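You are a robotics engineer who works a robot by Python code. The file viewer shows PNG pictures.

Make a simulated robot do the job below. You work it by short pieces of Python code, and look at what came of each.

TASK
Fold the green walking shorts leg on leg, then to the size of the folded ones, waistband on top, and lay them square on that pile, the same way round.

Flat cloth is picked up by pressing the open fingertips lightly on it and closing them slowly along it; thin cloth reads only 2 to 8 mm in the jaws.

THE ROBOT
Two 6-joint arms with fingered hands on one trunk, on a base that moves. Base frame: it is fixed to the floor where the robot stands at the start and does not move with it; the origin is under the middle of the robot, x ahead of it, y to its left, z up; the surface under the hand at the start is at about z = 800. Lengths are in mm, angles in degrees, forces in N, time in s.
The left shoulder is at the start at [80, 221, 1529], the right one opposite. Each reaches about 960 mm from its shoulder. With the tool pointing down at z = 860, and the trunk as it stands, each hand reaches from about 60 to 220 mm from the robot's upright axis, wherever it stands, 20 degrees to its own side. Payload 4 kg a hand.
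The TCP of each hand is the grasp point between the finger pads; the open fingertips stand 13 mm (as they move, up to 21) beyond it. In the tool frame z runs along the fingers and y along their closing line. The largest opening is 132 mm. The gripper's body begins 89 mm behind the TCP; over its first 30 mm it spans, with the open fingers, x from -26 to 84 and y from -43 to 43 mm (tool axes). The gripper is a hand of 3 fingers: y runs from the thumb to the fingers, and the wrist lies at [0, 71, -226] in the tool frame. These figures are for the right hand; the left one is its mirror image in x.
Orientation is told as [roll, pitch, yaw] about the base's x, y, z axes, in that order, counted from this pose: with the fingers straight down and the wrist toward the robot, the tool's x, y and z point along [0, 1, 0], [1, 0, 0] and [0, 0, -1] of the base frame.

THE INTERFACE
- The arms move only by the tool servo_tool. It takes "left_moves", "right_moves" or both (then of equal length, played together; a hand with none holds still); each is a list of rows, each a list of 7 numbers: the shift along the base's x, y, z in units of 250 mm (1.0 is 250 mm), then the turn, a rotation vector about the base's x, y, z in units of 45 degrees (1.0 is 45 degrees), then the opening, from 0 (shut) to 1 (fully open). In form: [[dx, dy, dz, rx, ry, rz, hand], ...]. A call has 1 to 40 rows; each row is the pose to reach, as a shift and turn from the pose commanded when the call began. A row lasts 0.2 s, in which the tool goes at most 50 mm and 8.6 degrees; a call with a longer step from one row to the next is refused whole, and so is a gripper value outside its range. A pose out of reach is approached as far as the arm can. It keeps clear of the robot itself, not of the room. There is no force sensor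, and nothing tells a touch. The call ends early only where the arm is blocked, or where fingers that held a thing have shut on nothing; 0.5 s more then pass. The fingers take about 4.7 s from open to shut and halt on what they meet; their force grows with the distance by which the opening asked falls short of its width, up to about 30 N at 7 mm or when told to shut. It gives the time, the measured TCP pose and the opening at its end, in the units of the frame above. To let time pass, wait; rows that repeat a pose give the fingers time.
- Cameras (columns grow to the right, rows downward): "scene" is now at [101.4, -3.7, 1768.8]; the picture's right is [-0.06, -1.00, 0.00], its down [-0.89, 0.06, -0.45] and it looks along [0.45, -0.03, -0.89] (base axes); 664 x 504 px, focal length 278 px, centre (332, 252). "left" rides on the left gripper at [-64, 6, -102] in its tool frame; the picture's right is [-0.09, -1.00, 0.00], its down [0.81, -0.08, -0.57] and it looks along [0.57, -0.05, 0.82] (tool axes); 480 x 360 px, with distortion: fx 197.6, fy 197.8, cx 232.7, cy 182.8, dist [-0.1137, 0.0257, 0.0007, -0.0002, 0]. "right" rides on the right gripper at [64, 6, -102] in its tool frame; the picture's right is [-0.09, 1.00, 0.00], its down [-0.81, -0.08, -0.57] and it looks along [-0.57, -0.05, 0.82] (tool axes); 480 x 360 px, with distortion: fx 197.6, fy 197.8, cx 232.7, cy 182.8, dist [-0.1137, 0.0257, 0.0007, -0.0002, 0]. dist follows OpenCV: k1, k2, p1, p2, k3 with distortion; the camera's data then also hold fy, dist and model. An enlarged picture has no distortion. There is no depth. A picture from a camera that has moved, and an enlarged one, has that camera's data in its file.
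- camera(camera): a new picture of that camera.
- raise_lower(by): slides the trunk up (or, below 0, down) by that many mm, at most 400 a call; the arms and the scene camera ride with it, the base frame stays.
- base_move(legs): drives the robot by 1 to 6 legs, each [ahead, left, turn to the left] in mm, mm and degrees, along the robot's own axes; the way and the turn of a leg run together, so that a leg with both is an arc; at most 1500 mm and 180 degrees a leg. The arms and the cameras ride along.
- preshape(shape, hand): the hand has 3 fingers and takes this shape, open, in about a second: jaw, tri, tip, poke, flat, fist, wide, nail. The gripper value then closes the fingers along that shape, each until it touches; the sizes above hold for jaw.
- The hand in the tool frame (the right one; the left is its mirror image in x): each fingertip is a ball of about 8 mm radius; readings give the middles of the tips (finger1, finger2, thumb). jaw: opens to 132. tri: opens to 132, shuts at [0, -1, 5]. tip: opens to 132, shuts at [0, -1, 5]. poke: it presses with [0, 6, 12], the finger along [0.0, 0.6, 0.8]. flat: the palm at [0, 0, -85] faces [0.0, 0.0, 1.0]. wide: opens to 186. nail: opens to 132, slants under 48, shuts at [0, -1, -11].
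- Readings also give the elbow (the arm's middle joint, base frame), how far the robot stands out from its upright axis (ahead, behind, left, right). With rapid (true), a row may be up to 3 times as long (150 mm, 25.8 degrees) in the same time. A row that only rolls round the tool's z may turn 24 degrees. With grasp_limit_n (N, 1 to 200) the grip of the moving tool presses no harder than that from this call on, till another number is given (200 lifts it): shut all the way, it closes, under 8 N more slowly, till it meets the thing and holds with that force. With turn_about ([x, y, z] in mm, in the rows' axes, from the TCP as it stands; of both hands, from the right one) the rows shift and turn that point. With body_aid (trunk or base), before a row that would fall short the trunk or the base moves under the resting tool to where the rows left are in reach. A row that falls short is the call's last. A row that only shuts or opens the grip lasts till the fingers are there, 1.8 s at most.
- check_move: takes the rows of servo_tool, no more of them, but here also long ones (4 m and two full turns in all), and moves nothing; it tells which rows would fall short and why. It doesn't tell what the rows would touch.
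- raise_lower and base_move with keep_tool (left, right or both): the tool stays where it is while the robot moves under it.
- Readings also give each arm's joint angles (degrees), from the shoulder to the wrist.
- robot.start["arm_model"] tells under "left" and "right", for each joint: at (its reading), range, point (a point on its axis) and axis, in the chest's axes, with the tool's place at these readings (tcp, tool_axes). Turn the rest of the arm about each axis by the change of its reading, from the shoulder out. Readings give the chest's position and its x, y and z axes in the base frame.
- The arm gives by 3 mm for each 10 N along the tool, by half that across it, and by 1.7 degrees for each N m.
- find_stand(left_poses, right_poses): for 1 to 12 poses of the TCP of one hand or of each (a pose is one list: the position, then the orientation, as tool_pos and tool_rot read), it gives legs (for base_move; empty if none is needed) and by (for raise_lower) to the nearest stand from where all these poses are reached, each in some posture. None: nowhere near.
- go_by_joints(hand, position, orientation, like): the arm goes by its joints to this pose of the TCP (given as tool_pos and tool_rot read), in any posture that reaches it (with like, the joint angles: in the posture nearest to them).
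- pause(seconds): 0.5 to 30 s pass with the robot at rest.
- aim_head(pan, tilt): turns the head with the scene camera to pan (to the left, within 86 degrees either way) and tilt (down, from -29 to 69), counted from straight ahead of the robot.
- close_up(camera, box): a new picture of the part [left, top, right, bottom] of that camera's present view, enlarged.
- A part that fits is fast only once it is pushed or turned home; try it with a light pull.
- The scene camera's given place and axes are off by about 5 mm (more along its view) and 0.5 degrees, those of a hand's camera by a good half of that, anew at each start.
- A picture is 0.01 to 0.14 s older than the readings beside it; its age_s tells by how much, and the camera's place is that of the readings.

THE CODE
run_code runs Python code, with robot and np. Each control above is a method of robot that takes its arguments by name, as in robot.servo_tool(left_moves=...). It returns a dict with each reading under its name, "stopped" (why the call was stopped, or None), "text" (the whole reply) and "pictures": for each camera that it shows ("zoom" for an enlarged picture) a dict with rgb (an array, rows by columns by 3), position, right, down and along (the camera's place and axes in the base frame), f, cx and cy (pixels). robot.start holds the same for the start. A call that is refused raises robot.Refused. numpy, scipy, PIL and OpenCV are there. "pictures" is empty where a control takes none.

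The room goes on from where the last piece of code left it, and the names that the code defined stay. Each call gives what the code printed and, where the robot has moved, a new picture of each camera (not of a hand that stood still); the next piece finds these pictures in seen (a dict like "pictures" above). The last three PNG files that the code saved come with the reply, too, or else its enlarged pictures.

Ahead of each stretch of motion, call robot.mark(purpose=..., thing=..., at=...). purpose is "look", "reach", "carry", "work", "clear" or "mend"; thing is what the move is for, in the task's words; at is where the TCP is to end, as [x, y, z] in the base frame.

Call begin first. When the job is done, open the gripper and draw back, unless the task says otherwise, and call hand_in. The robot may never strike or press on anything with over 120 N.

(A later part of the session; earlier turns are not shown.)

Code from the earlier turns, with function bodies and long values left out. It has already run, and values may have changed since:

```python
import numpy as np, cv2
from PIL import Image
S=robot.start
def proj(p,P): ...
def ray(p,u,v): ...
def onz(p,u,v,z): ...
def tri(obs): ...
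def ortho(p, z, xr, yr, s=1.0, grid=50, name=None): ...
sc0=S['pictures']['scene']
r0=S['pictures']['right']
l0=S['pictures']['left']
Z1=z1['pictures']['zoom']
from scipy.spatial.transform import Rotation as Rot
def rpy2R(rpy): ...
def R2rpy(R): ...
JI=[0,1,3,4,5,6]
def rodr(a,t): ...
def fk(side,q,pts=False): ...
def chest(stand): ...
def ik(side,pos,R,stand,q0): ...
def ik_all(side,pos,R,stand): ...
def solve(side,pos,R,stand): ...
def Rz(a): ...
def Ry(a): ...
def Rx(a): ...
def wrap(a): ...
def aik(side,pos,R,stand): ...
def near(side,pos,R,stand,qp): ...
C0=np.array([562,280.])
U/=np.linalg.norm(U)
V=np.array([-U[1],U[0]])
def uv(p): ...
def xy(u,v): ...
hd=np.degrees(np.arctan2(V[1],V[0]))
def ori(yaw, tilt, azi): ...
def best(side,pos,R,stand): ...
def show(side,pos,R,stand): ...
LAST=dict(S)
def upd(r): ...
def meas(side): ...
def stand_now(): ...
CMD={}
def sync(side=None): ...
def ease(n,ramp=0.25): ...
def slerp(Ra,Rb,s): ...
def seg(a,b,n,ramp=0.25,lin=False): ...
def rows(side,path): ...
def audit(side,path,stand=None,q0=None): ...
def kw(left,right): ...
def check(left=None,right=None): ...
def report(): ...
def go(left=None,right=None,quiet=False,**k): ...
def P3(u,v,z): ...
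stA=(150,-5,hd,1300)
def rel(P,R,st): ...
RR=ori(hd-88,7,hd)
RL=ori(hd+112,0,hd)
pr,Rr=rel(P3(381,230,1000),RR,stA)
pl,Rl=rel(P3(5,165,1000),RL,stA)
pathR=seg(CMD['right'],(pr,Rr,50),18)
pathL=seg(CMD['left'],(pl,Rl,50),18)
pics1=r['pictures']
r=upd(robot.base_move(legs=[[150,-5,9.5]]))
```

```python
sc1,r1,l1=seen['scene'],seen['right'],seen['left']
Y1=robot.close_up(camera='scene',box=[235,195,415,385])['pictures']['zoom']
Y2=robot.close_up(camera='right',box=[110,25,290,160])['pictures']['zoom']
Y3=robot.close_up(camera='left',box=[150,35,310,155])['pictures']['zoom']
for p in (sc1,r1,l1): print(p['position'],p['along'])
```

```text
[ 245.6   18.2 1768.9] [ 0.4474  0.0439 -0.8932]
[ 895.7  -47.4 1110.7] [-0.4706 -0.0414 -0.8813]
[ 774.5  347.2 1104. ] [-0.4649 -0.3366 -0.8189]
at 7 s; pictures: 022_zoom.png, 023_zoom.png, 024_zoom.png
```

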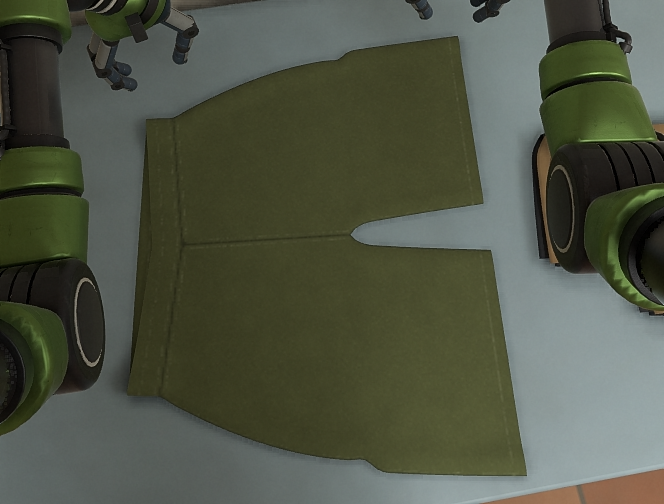

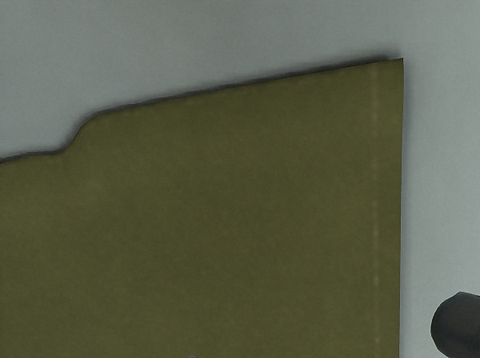

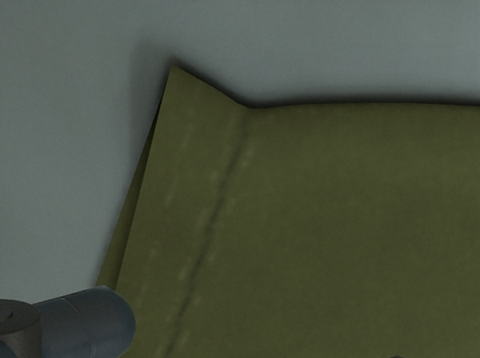

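```python
def T(nm,obs):
    X,e=tri(obs); print(nm,X.round(1),uv(X),np.round(e,1)); return X
T('far hem',[(Y1,458,36),(Y2,403.5,58),(Z1,410,51)])
T('far hem Y1,Y2',[(Y1,458,36),(Y2,403.5,58)])
T('far waist',[(Y1,146.5,119),(Y3,173,66),(l0,268,194)])
T('far waist hands',[(Y3,173,66),(l0,268,194)])
T('far band',[(Y3,249,108),(l0,268,174),(r1,11,152)])
T('far inner hem',[(r1,262.5,216),(r0,232,71)])
T('near inner hem',[(r1,261.5,243),(r0,183,86)])
T('notch',[(Y2,62,152),(l1,403,99)])
T('crotch',[(r1,168,234),(l1,294,222),(Y1,351,234)])
T('near hem',[(r1,260,313),(r0,30,140),(l1,281,297)])
for z in (800,805):
    print(z,[uv(onz(Y1,*p,z)) for p in [(146.5,119),(128,394),(458,36),(526,475),(351,234),(483,203),(491,250),(183,244),(140,246)]])
    print(uv(onz(Y2,403.5,58,z)),uv(onz(Y3,173,66,z)))
a=ortho(Y1,804,(280,980),(-250,450),1.3,50,'a.png')
```

```text
far hem [948.7 -82.6 806.8] [421. 322.] [1.7 2.  0.8]
far hem Y1,Y2 [949.1 -82.6 804.9] [422. 322.] [1.7 1.7]
far waist [750.  374.7 804. ] [-62. 201.] [2.5 1.1 3.4]
far waist hands [749.1 376.3 798.8] [-64. 200.] [1.6 1.6]
far band [757.1 335.8 809.1] [-23. 202.] [2.  5.8 4.5]
far inner hem [ 666.8 -124.   806.7] [416.  37.] [2.1 2.1]
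near inner hem [ 597.8 -134.8  808.7] [415. -33.] [1.3 1.3]
notch [886.5 107.9 805.1] [223. 292.] [0.1 0.1]
crotch [600.7  56.2 807. ] [227.   1.] [3.6 0.9 3.9]
near hem [ 323.1 -179.5  810.5] [ 414. -311.] [2.2 6.3 6.6]
800 [array([-64., 206.]), array([ -65., -192.]), array([424., 325.]), array([ 420., -319.]), array([231.,   2.]), array([421.,  36.]), array([422., -34.]), array([-2.,  3.]), array([-61.,   5.])]
[420. 323.] [-63. 202.]
805 [array([-62., 203.]), array([ -63., -193.]), array([423., 322.]), array([ 419., -319.]), array([231.,   0.]), array([420.,  34.]), array([421., -36.]), array([-1.,  2.]), array([-60.,   3.])]
[420. 322.] [-63. 202.]
at 7 s; pictures: a.png
```

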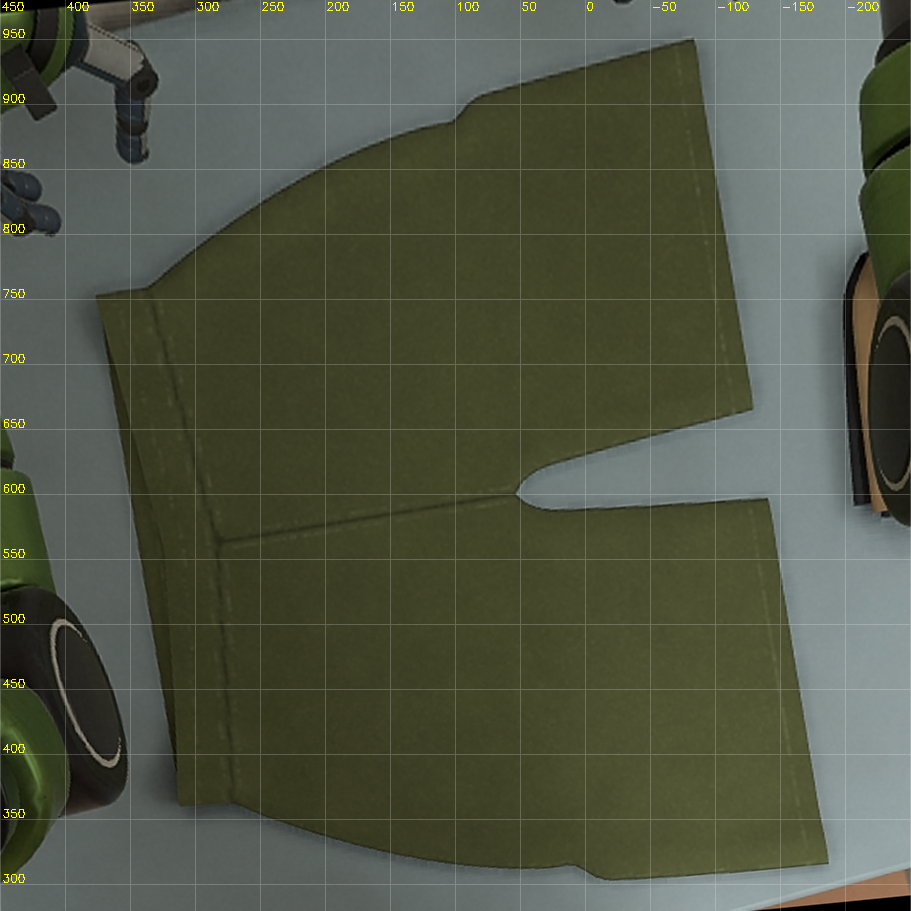

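```python
r=upd(robot.raise_lower(by=-230,keep_tool='both')); sync(); report(); print(r['stopped'],LAST['left_elbow'],LAST['right_elbow'])
gR=np.array([378,297.]); gL=np.array([2,196.])
pathR=seg(CMD['right'],(P3(*gR,840),RR,50),8); pathL=seg(CMD['left'],(P3(*gL,840),RL,50),8)
r=check(pathL,pathR)
```

```text
left [ 723.1  310.1 1001.9] [0.0, -0.3, 121.1] err [0. 0. 0.] rot err 0.0 open 49.3 [[-11.1, 33.2, 5.3], [12.2, 32.9, 4.7], [0.4, -33.8, 4.5]]
right [ 845.   -50.8 1002.3] [6.9, -0.3, -78.9] err [0. 0. 0.] rot err 0.0 open 49.7 [[12.3, 33.4, 4.8], [-12.0, 33.5, 4.8], [0.2, -33.9, 4.4]]
stand (148.4, 8.1, 9.0, 1299.2) t 11.5 stopped None
None [426.0, 300.0, 1012.0] [538.0, -163.0, 1046.0]
left margin 1 reach 131 maxdq 4 elbow z 985 step 28 mm 0.1 deg end q [  5.  28.  82.  38. -95. 116.]
right margin 1 reach 33 maxdq 8 elbow z 1046 step 30 mm 0.1 deg end q [  2.  48.  47.  40. -91.  85.]
every row is in reach
left fingertips at the last pose, as now bent (base frame): [[749.0, 345.0, 834.0], [728.0, 332.0, 834.0], [773.0, 281.0, 835.0]]
right fingertips at the last pose, as now bent (base frame): [[936.0, -74.0, 836.0], [913.0, -79.0, 833.0], [911.0, -11.0, 835.0]]
at 12 s; pictures: scene
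```

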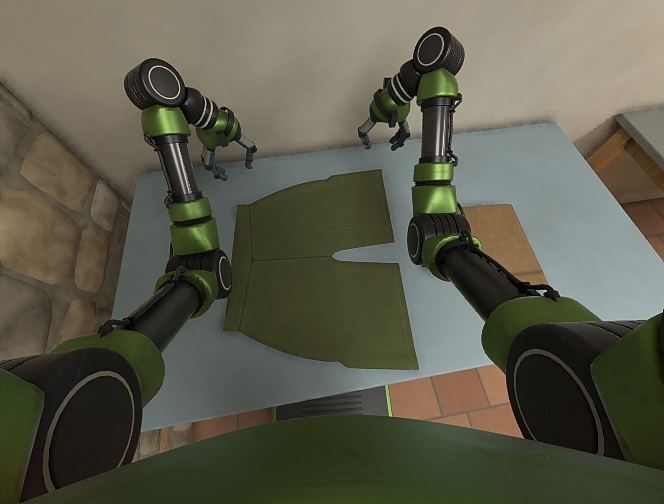

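```python
sc2=seen['scene']
r=go(pathL,pathR)
```

```text
left [754.9 309.9 839.9] [-0.1, -0.2, 121.5] err [-0.7 -0.5 -0.1] rot err 0.2 open 49.3 [[-11.1, 33.2, 5.3], [12.2, 32.9, 4.7], [0.4, -33.8, 4.5]]
right [917.3 -44.5 839.4] [6.8, -0.3, -79.0] err [-0.  -0.7 -0.6] rot err 0.5 open 49.7 [[12.3, 33.4, 4.8], [-12.0, 33.5, 4.8], [0.2, -33.9, 4.4]]
stand (148.4, 8.1, 9.0, 1299.2) t 13.6 stopped None
at 14 s; pictures: scene, right, left
```

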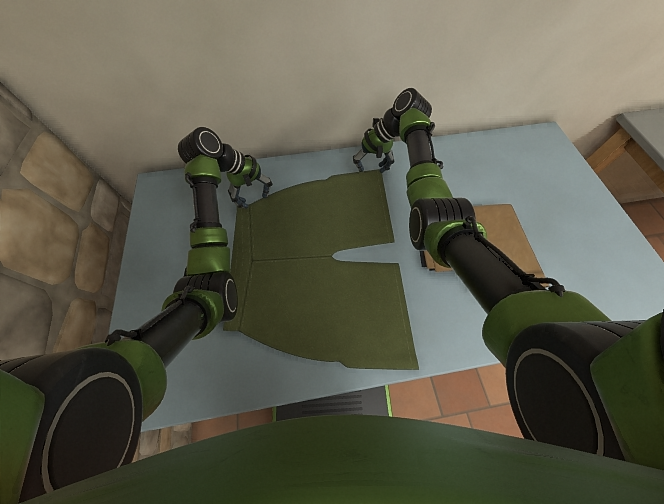

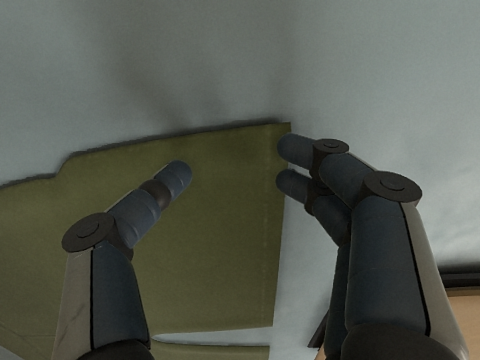

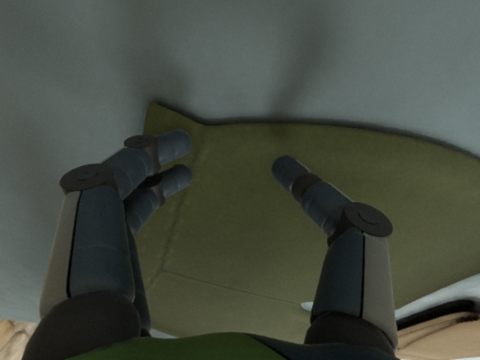

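```python
r2,l2=seen['right'],seen['left']
W2=robot.close_up(camera='right',box=[250,95,330,155])['pictures']['zoom']
W3=robot.close_up(camera='left',box=[130,80,230,155])['pictures']['zoom']
def tips(side):
    p,R=meas(side); return [p+R@np.array(t) for t in LAST[side+'_fingertips']]
def draw(p,pts,col=(255,0,0),im=None,r=3):
    im=np.ascontiguousarray(p['rgb'].copy()) if im is None else im
    for P in pts:
        u,v=proj(p,P); cv2.circle(im,(int(round(u)),int(round(v))),r,col,1)
    return im
A=draw(r2,[np.r_[t[:2],805] for t in tips('right')]); A=draw(r2,tips('right'),(0,255,255),A)
B=draw(l2,[np.r_[t[:2],805] for t in tips('left')]); B=draw(l2,tips('left'),(0,255,255),B)
Image.fromarray(np.hstack([A,B])).resize((1440,540)).save('a.png')
Image.fromarray(np.hstack([W2['rgb'],W3['rgb']])).save('b.png'); print(W2['rgb'].shape)
```

```text
(358, 480, 3)
at 14 s; pictures: a.png, b.png
```

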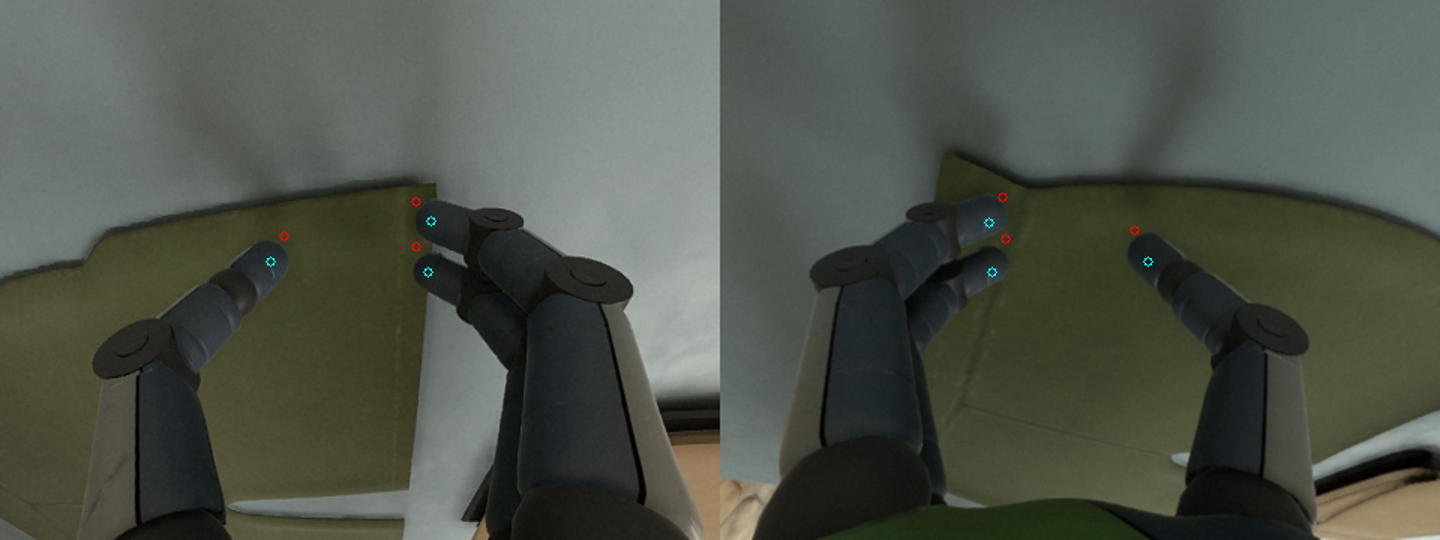

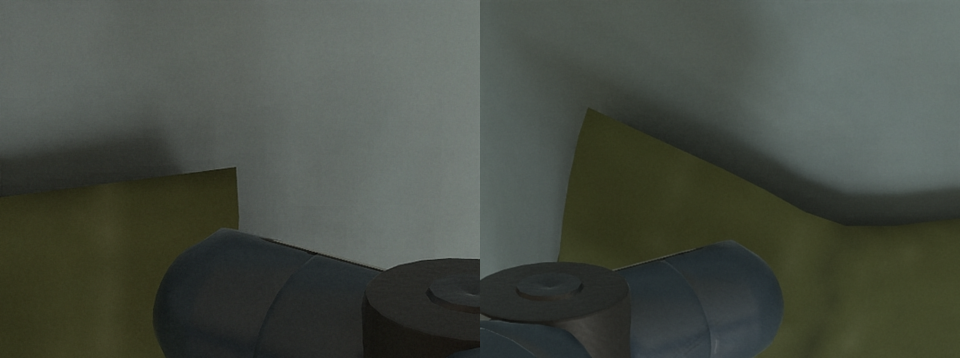

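```python
T('hem',[(Y2,403.5,58),(W2,236.5,167)])
T('hem+scene',[(Y2,403.5,58),(W2,236.5,167),(Y1,458,36)])
T('notch',[(Y2,62,152),(r2,56,176)])
T('notch3',[(Y2,62,152),(r2,56,176),(l1,403,99)])
T('inner hem',[(r1,262.5,216),(r2,272.5,326)])
T('waist',[(Y3,173,66),(W3,589-480,107)])
T('waist3',[(Y3,173,66),(W3,589-480,107),(l0,268,194)])
T('band',[(Y3,249,108),(W3,845-480,225)])
for z in (800,805,810): print(z,uv(onz(W2,236.5,167,z)),uv(onz(W3,109,107,z)),uv(onz(W3,365,225,z)))
```

```text
hem [947.5 -80.  815.2] [419. 321.] [0.3 0.3]
hem+scene [947.3 -82.2 808.4] [421. 320.] [2.1 0.7 1.8]
notch [886.1 105.2 809.3] [226. 291.] [0.7 0.7]
notch3 [885.6 107.8 806.1] [223. 291.] [0.9 1.6 1. ]
inner hem [ 670.1 -125.8  810.5] [418.  40.] [0.7 0.7]
waist [751.5 375.  808.9] [-62. 203.] [0.3 0.3]
waist3 [748.8 376.3 799.9] [-64. 200.] [2.1 1.1 1.2]
band [758.8 336.7 807.9] [-23. 203.] [0.3 0.3]
800 [423. 318.] [-65. 199.] [-23. 201.]
805 [422. 319.] [-64. 201.] [-23. 202.]
810 [420. 320.] [-62. 203.] [-23. 204.]
at 14 s; pictures: none, as the robot has not moved
```

```python
gR=np.array([376,297.]); gL=np.array([2,197.])
pathR=seg(CMD['right'],(P3(*gR,818),RR,50),5); pathL=seg(CMD['left'],(P3(*gL,818),RL,50),5)
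r=go(pathL,pathR)
print([t.round(1) for t in tips('left')],[t.round(1) for t in tips('right')])
```

```text
left [755.8 310.3 817.7] [-0.2, -0.2, 121.5] err [-0.8 -0.2 -0.3] rot err 0.3 open 49.3 [[-11.1, 33.2, 5.3], [12.2, 32.9, 4.7], [0.4, -33.8, 4.5]]
right [917.3 -42.1 817.7] [6.9, -0.3, -79.0] err [ 0.3 -0.3 -0.3] rot err 0.5 open 50.0 [[12.3, 33.4, 4.8], [-12.0, 33.5, 4.8], [0.2, -33.9, 4.4]]
stand (148.4, 8.1, 9.0, 1299.3) t 15.0 stopped None
[array([747.9, 344.4, 812.6]), array([728.2, 332. , 813.1]), array([773.1, 281.3, 813.1])] [array([936.2, -72.5, 814.6]), array([912.6, -77.2, 811.7]), array([911.5,  -8.7, 813.2])]
at 15 s; pictures: scene, right, left
```

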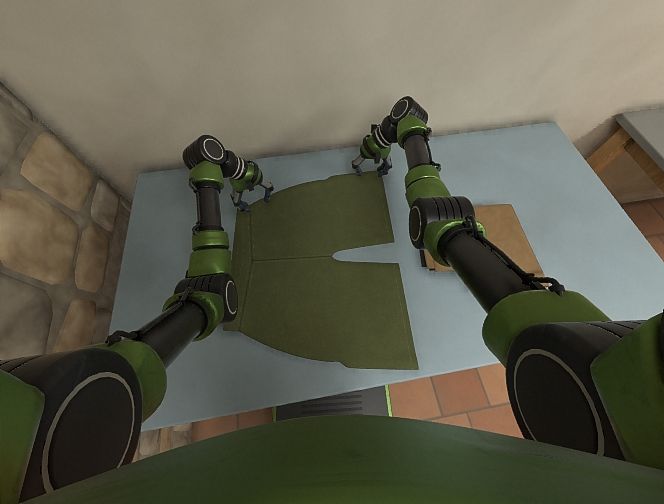

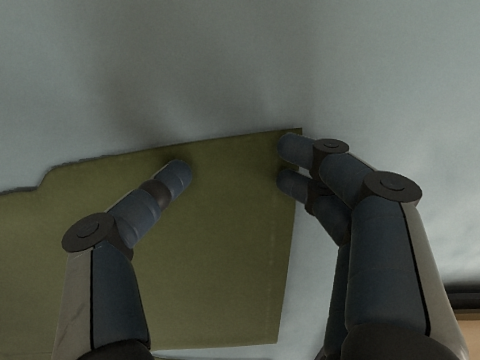

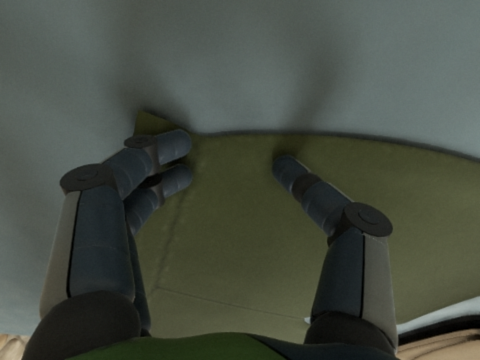

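```python
pathR=seg(CMD['right'],(P3(*gR,814),RR,50),2,lin=True); pathL=seg(CMD['left'],(P3(*gL,814),RL,50),2,lin=True)
r=go(pathL,pathR)
print([t.round(1) for t in tips('left')],[t.round(1) for t in tips('right')])
```

```text
left [756.  310.4 816.7] [-0.2, -0.2, 121.5] err [-0.6 -0.1  2.7] rot err 0.3 open 49.7 [[-11.1, 33.2, 5.3], [12.2, 32.9, 4.7], [0.4, -33.8, 4.5]]
right [917.5 -42.1 817. ] [6.9, -0.5, -79.0] err [ 0.5 -0.3  3. ] rot err 0.6 open 50.0 [[12.3, 33.4, 4.8], [-12.0, 33.5, 4.8], [0.2, -33.9, 4.4]]
stand (148.4, 8.1, 9.0, 1299.5) t 15.7 stopped None
[array([748.1, 344.5, 811.6]), array([728.4, 332.1, 812.1]), array([773.3, 281.4, 812.1])] [array([936.4, -72.5, 814. ]), array([912.8, -77.2, 811.1]), array([911.8,  -8.7, 812.4])]
at 16 s; pictures: scene
```

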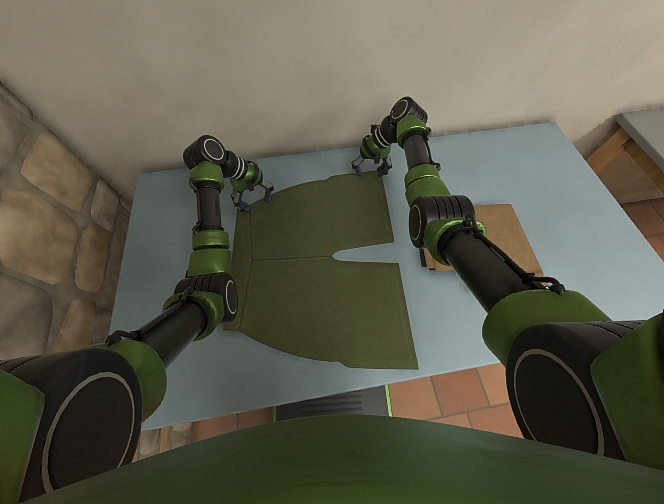

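```python
def closing(side,o1,z,step=4.0,keep=1.0):
    p,R,o0=CMD[side]; n=int(np.ceil((o0-o1)/step-1e-6)); y=R[:,1].copy(); y[2]=0; y/=np.linalg.norm(y)
    out=[]
    for i in range(1,n+1):
        o=o0+(o1-o0)*i/n; q=p-keep*y*(o0-o)/2; q[2]=z; out.append((q,R,o))
    return out
r=go(closing('left',22,815.3),closing('right',22,815.3))
```

```text
left [763.5 299.2 816.7] [-0.2, -0.2, 121.5] err [-0.4  0.6  1.4] rot err 0.3 open 21.2 [[-12.4, 17.9, 4.7], [12.4, 18.0, 4.9], [0.2, -20.7, 4.6]]
right [914.7 -27.8 817.2] [7.0, -0.1, -78.5] err [0.5 0.3 1.9] rot err 0.1 open 22.0 [[12.1, 18.8, 5.6], [-11.3, 17.4, 5.9], [0.6, -21.4, 4.1]]
stand (148.4, 8.1, 9.0, 1299.3) t 17.6 stopped None
at 18 s; pictures: scene, right, left
```

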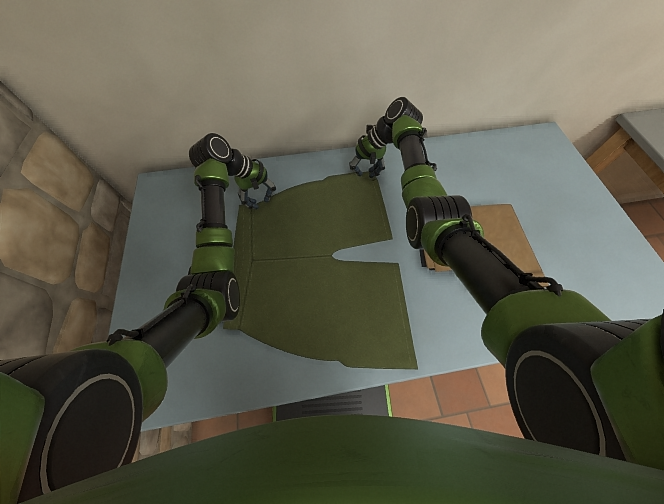

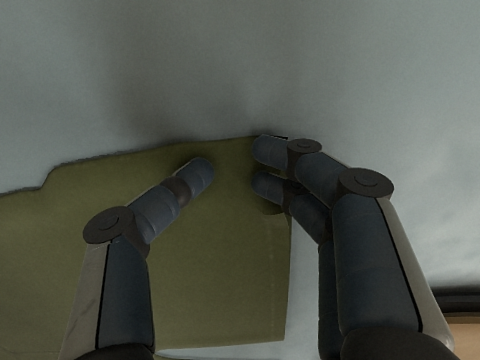

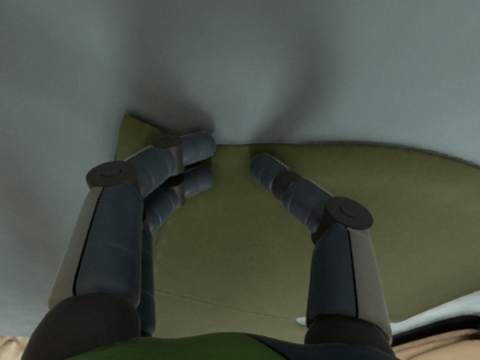

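```python
r3,l3=seen['right'],seen['left']
a=robot.close_up(camera='right',box=[170,110,330,230])['pictures']['zoom']
b=robot.close_up(camera='left',box=[110,95,310,245])['pictures']['zoom']
c=robot.close_up(camera='scene',box=[225,140,405,260])['pictures']['zoom']
def bright(im,g=0.7): return (255*(im/255.)**g*1.25).clip(0,255).astype(np.uint8)
Image.fromarray(bright(np.hstack([a['rgb'],b['rgb']]))).resize((1440,537)).save('a.png')
Image.fromarray(bright(c['rgb'])).save('b.png')
print(uv(onz(l3,127,115,808)),uv(onz(r3,289,137,806)))
```

```text
[-55. 204.] [398. 315.]
at 18 s; pictures: a.png, b.png
```

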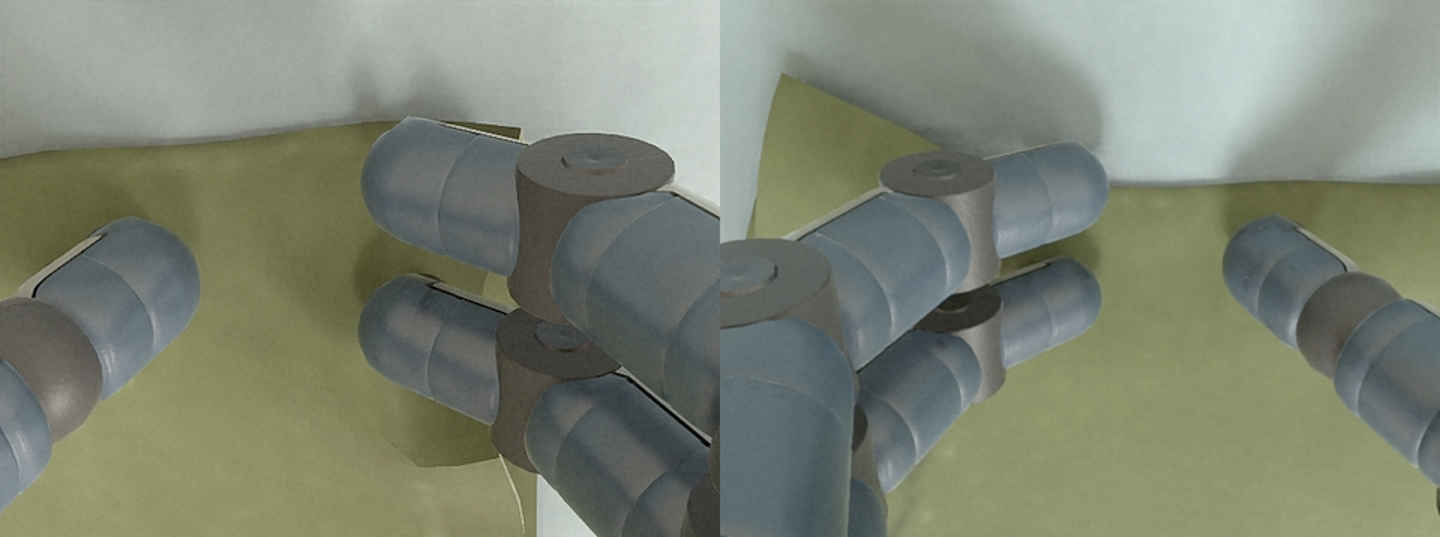

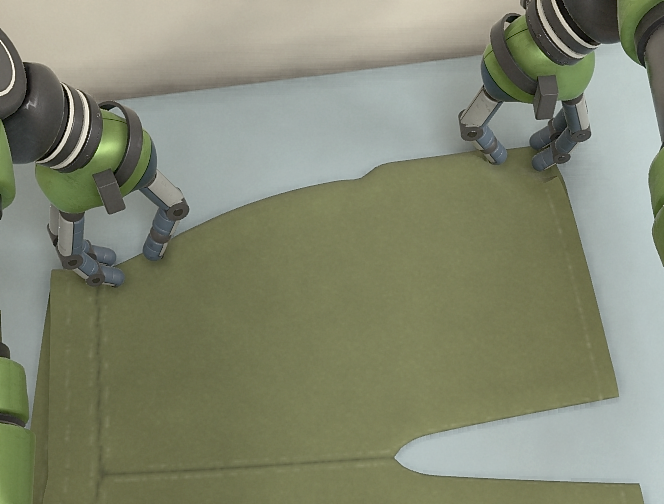

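```python
def orthouv(p,z,ur,vr,s=1.0,grid=50,name=None,br=True):
    us=np.arange(ur[0],ur[1],1/s); vs=np.arange(vr[1],vr[0],-1/s)
    Vv,Uu=np.meshgrid(vs,us,indexing='ij')
    P=np.stack([C0[0]+Uu*U[0]+Vv*V[0],C0[1]+Uu*U[1]+Vv*V[1],np.full_like(Uu,z)],-1)
    m=proj(p,P).astype(np.float32)
    im=np.ascontiguousarray(cv2.remap(p['rgb'],m[...,0],m[...,1],cv2.INTER_CUBIC))
    if br: im=bright(im)
    if grid:
        ov=im.copy()
        gu=range(int(np.ceil(ur[0]/grid))*grid,int(ur[1])+1,grid); gv=range(int(np.ceil(vr[0]/grid))*grid,int(vr[1])+1,grid)
        for u in gu: c=int(round((u-ur[0])*s)); cv2.line(ov,(c,0),(c,im.shape[0]),(255,255,255),1)
        for v in gv: r=int(round((vr[1]-v)*s)); cv2.line(ov,(0,r),(im.shape[1],r),(255,255,255),1)
        im=cv2.addWeighted(im,0.75,ov,0.25,0)
        for u in gu: cv2.putText(im,str(u),(int((u-ur[0])*s)+1,10),0,0.38,(200,0,0),1)
        for v in gv: cv2.putText(im,str(v),(2,int((vr[1]-v)*s)-2),0,0.38,(200,0,0),1)
    if name: Image.fromarray(im).save(name)
    return im
d=robot.close_up(camera='scene',box=[200,150,440,385])['pictures']['zoom']
A=orthouv(Y1,805,(-120,480),(-350,370),1.2); B=orthouv(d,805,(-120,480),(-350,370),1.2)
Image.fromarray(np.hstack([A,B])).save('a.png')
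A=orthouv(r2,806,(180,460),(220,360),2.6,20); B=orthouv(r3,806,(180,460),(220,360),2.6,20)
C=orthouv(l2,806,(-100,180),(150,290),2.6,20); D=orthouv(l3,806,(-100,180),(150,290),2.6,20)
Image.fromarray(np.vstack([np.hstack([C,A]),np.hstack([D,B])])).save('b.png')
```

```text
at 18 s; pictures: a.png, b.png
```

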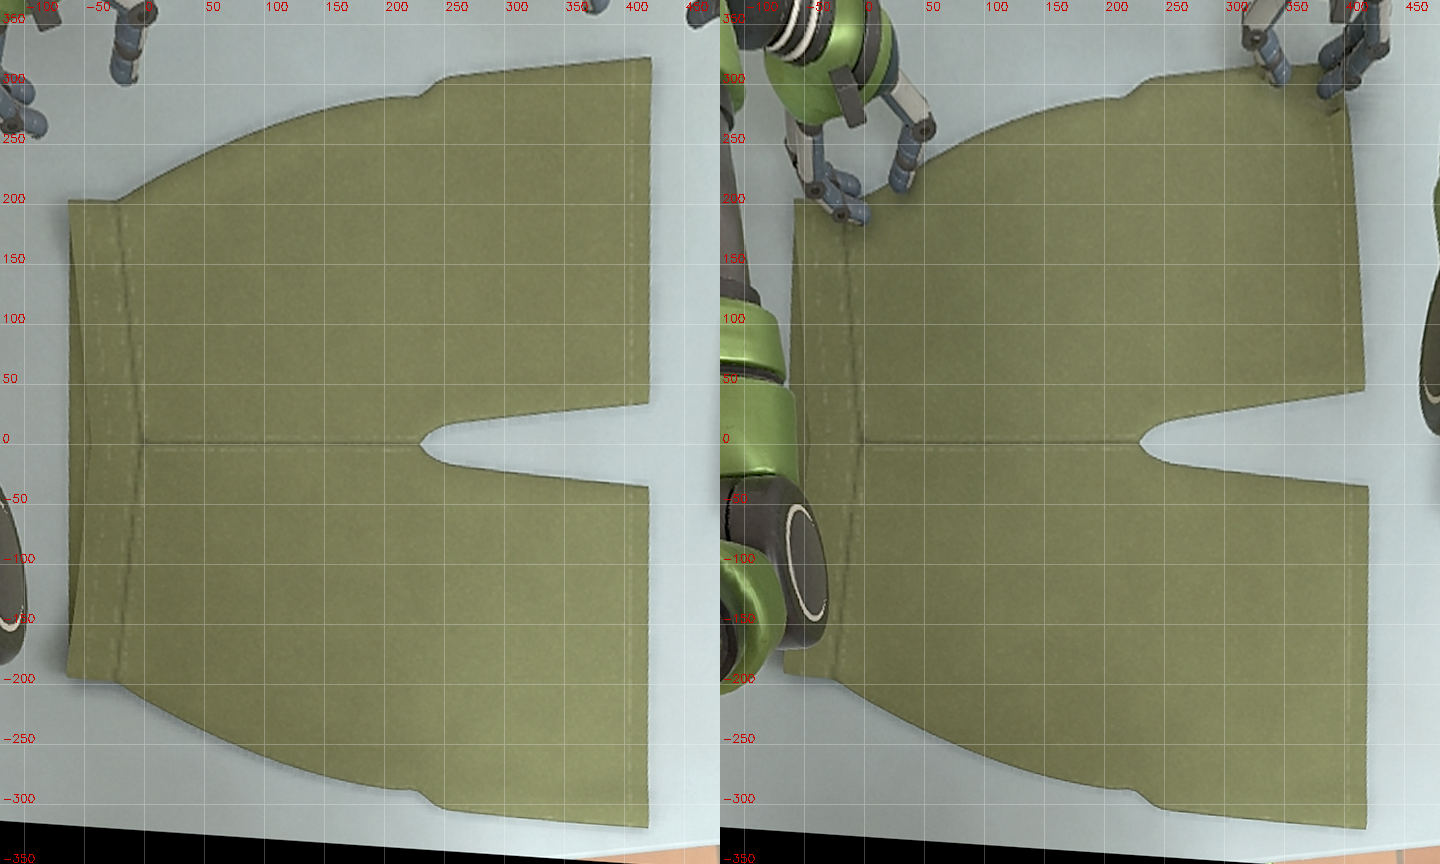

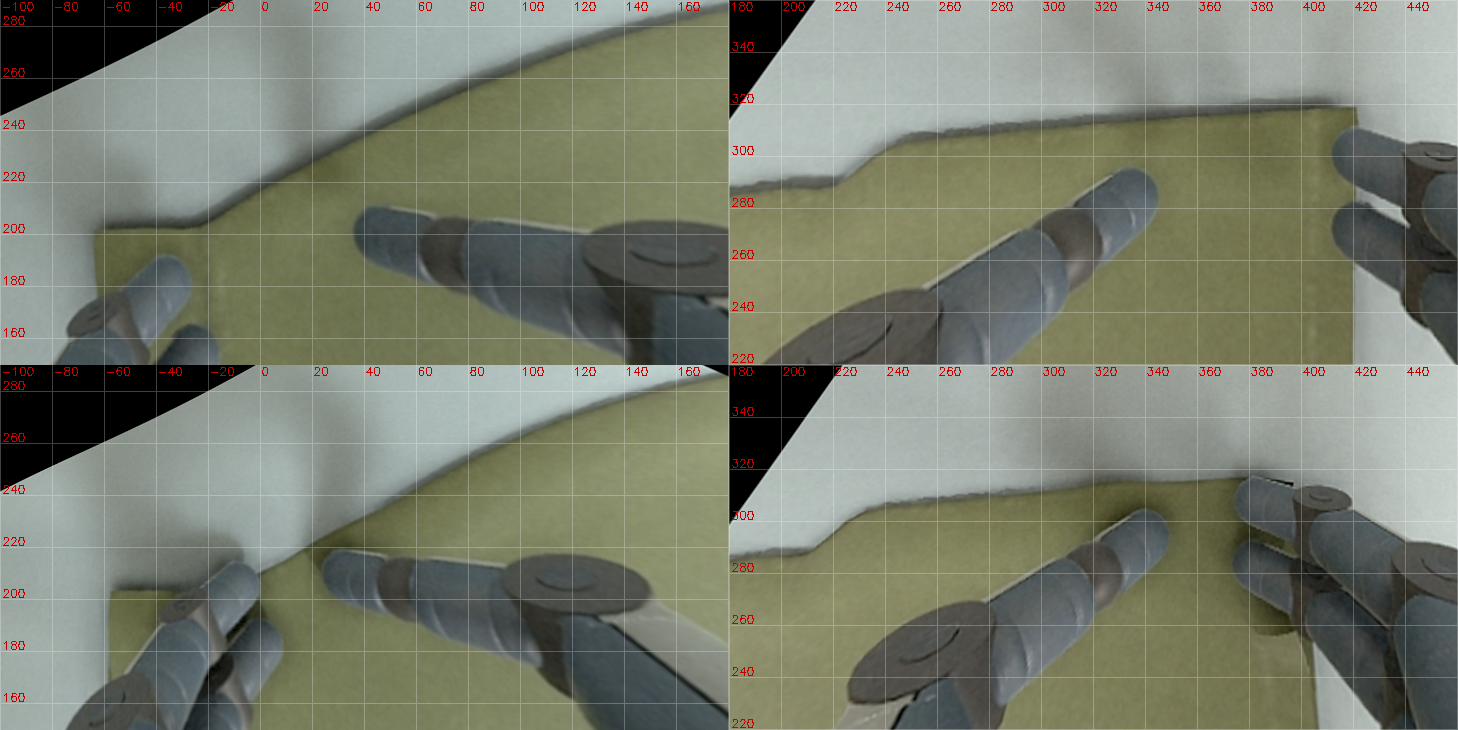

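```python
pl=closing('left',0,814.5,keep=0); pr=closing('right',0,814.5,keep=0)
pl+= [pl[-1]]*2; pr+=[pr[-1]]*2
r=go(pl,pr)
def handviews(name='a.png'):
    a=robot.close_up(camera='right',box=[150,105,320,232])['pictures']['zoom']
    b=robot.close_up(camera='left',box=[150,105,320,232])['pictures']['zoom']
    Image.fromarray(bright(np.hstack([b['rgb'],a['rgb']]))).resize((1440,537)).save(name)
handviews()
```

```text
left [763.6 299.2 814.2] [-0.2, -0.2, 121.5] err [-0.3  0.6 -0.3] rot err 0.3 open 2.9 [[-11.6, 2.4, 1.7], [12.8, 2.6, 2.5], [0.2, 0.4, -1.6]]
right [914.7 -28.2 813.7] [6.9, 0.0, -78.5] err [ 0.5 -0.1 -0.8] rot err 0.3 open 0.0 [[12.4, -5.8, 1.6], [-12.0, -4.7, 1.3], [0.1, 6.6, -1.5]]
stand (148.5, 8.1, 9.0, 1299.2) t 21.0 stopped None
at 21 s; pictures: scene, right, left, a.png
```

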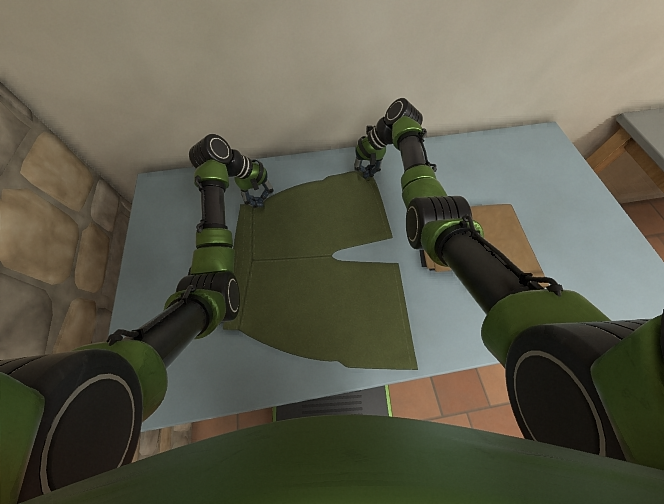

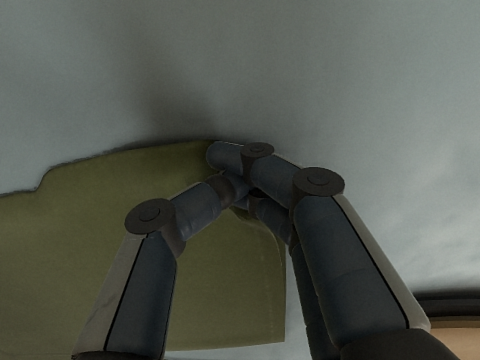

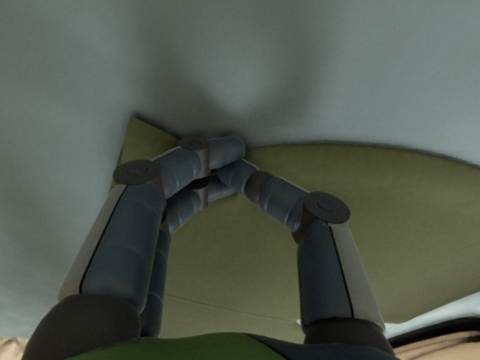

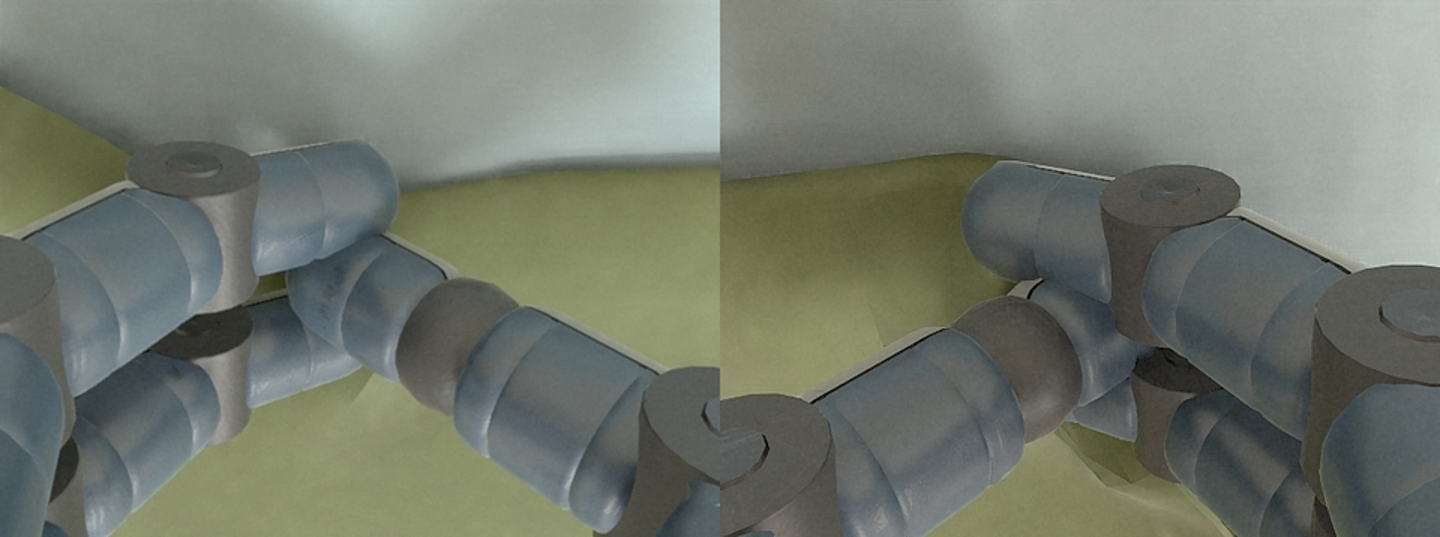

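```python
robot.mark(purpose='work',thing='fold the green walking shorts leg on leg',at=[float(x) for x in P3(362,-290,830)])
def shifted(side,d,o=None,R=None):
    p,R_,o_=CMD[side]; return (p+np.array(d,float),R_ if R is None else R,o_ if o is None else o)
pl=seg(CMD['left'],shifted('left',[-3,0,32]),5); pr=seg(CMD['right'],shifted('right',[-3,0,32]),5)
r=go(pl,pr)
handviews()
c=robot.close_up(camera='scene',box=[225,130,405,260])['pictures']['zoom']; Image.fromarray(bright(c['rgb'])).save('b.png')
```

```text
left [760.2 298.6 846.1] [-0.1, -0.2, 121.6] err [-0.7 -0.  -0.4] rot err 0.2 open 2.9 [[-11.6, 2.4, 1.7], [12.8, 2.6, 2.5], [0.2, 0.4, -1.6]]
right [911.2 -28.1 845.2] [6.9, 0.0, -78.5] err [ 0.   0.  -1.3] rot err 0.3 open 0.0 [[12.5, -4.5, 2.3], [-11.5, -3.2, 2.3], [-0.2, 3.3, 0.4]]
stand (148.4, 8.1, 9.0, 1299.2) t 22.6 stopped None
at 23 s; pictures: scene, right, left, a.png, b.png
```

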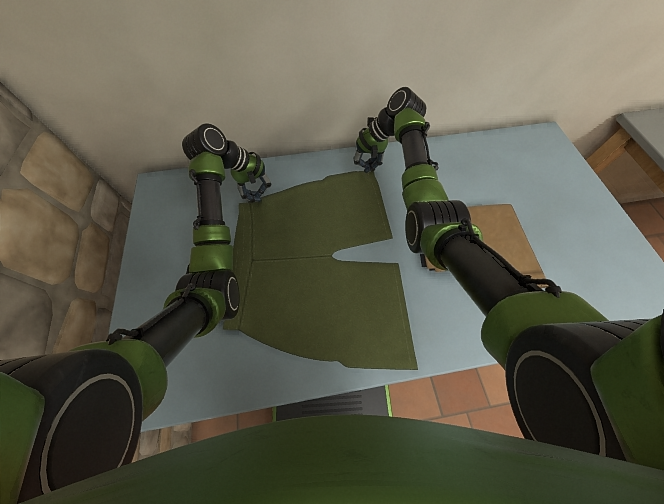

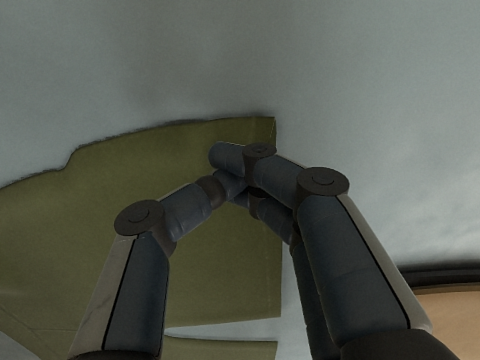

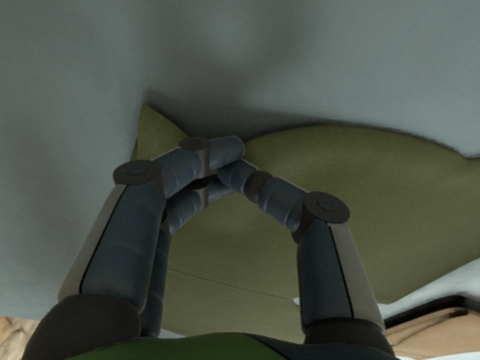

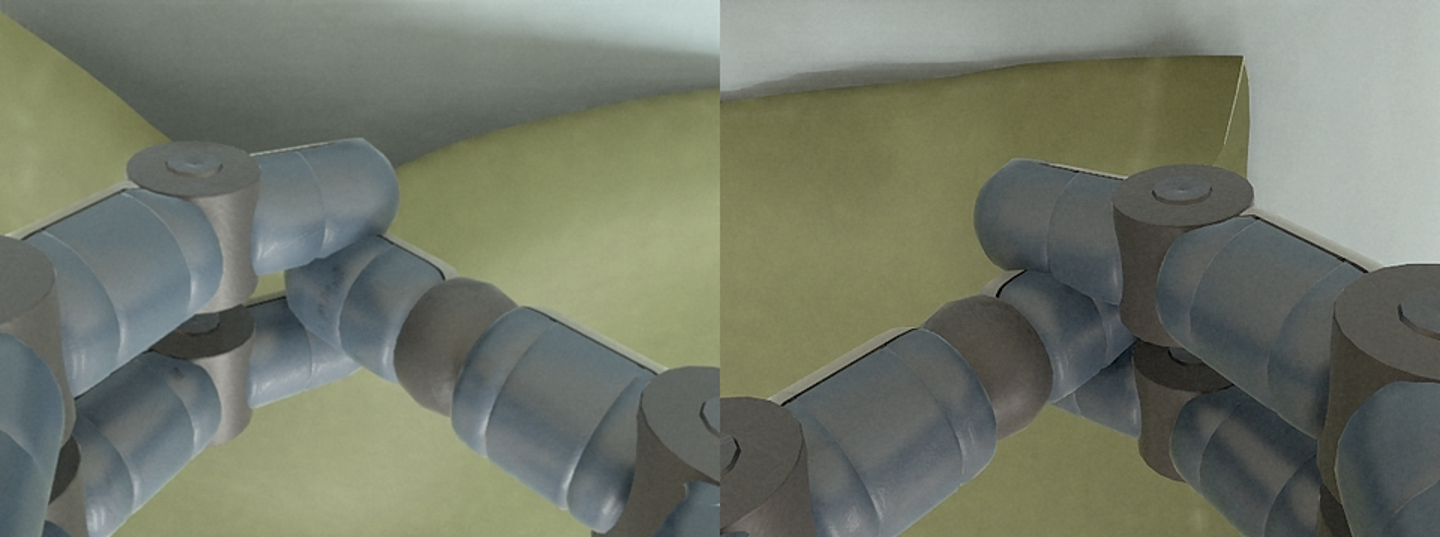

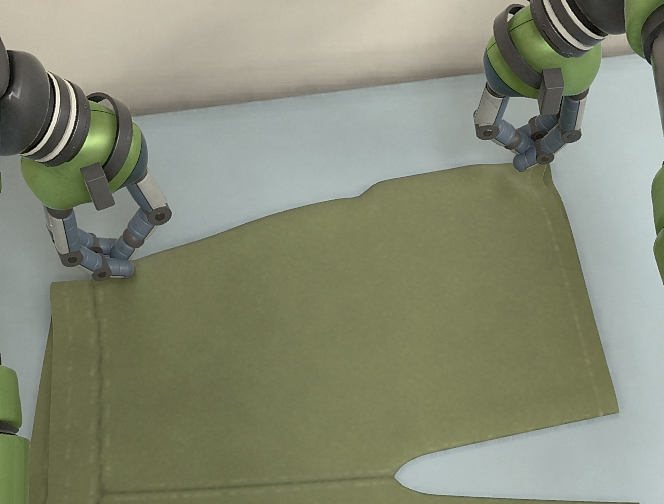

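```python
r4,l4=seen['right'],seen['left']
a=robot.close_up(camera='scene',box=[228,172,288,218])['pictures']['zoom']
b=robot.close_up(camera='scene',box=[335,148,395,194])['pictures']['zoom']
Image.fromarray(bright(np.hstack([a['rgb'],b['rgb']]))).save('a.png')
c=robot.close_up(camera='left',box=[190,130,270,210])['pictures']['zoom']
Image.fromarray(bright(c['rgb'])).resize((960,716)).save('b.png')
A=orthouv(r4,806,(180,460),(180,360),3,20,'c.png')
```

```text
at 23 s; pictures: a.png, b.png, c.png
```

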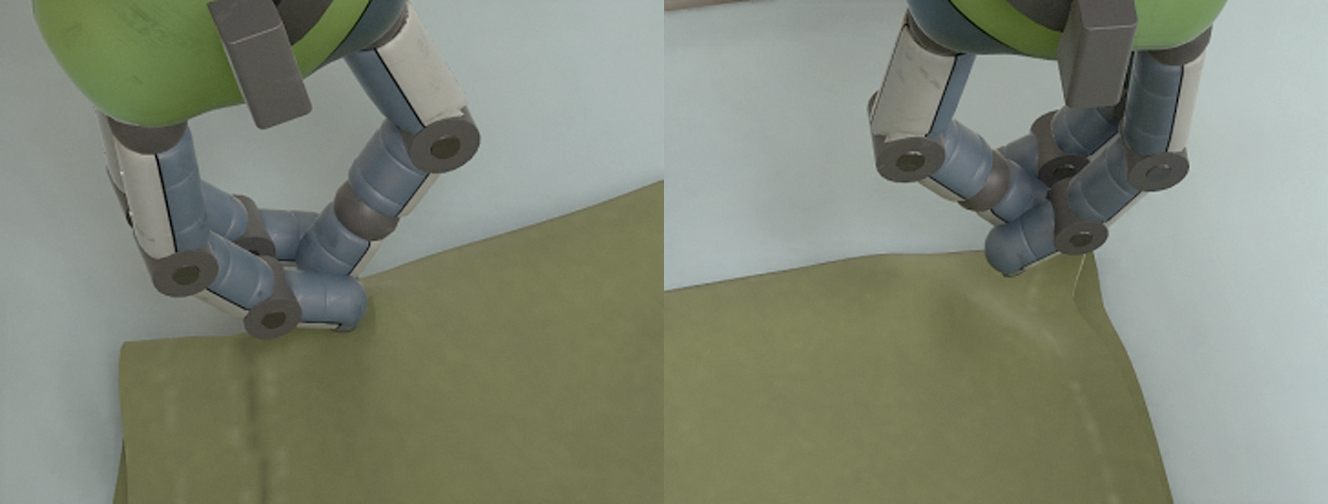

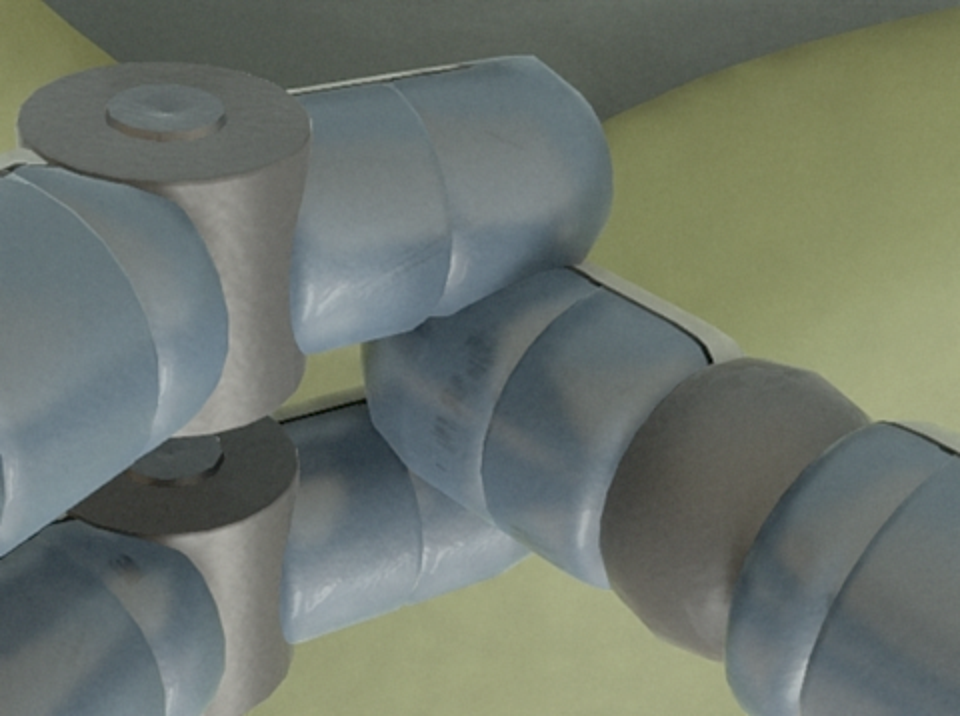

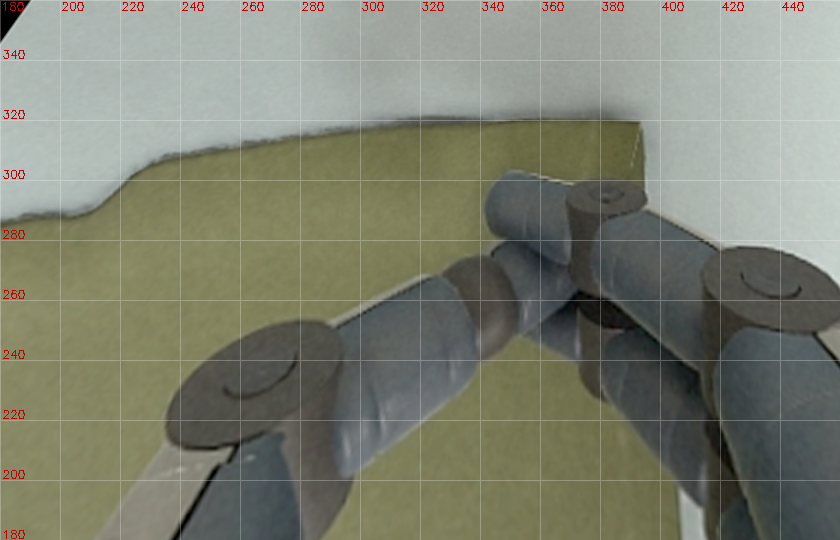

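```python
e=robot.close_up(camera='left',box=[110,80,310,230])['pictures']['zoom']
Image.fromarray(bright(e['rgb'])).resize((960,716)).save('b.png')
T('waist corner',[(a,124,343),(l4,146,102)])
# edge of the hip: intersect the scene's edge with the left camera's edge
def edge_match(pa,pts_a,pb,poly_b):
    poly=np.array(poly_b,float); dense=np.vstack([np.linspace(poly[i],poly[i+1],30) for i in range(len(poly)-1)])
    for q in pts_a:
        zs=np.arange(795,870,0.5); P=np.array([onz(pa,*q,z) for z in zs]); m=proj(pb,P)
        dd=np.linalg.norm(m[:,None]-dense[None],axis=2).min(1); i=dd.argmin(); print(q,P[i].round(1),uv(P[i]),dd[i].round(1))
edge_match(a,[(380,273),(450,252),(550,222),(660,183)],l4,[(245,141),(265,133),(290,127),(320,124),(360,126),(410,135),(465,158)])
```

```text
waist corner [753.9 367.  813.2] [-54. 204.] [0.6 0.6]
(380, 273) [779.8 295.1 822. ] [ 21. 217.] 0.3
(450, 252) [795.7 279.3 813.5] [ 39. 230.] 0.3
(550, 222) [815.9 254.4 805.5] [ 67. 246.] 0.2
(660, 183) [836.3 224.6 802.5] [100. 261.] 0.4
at 23 s; pictures: b.png
```

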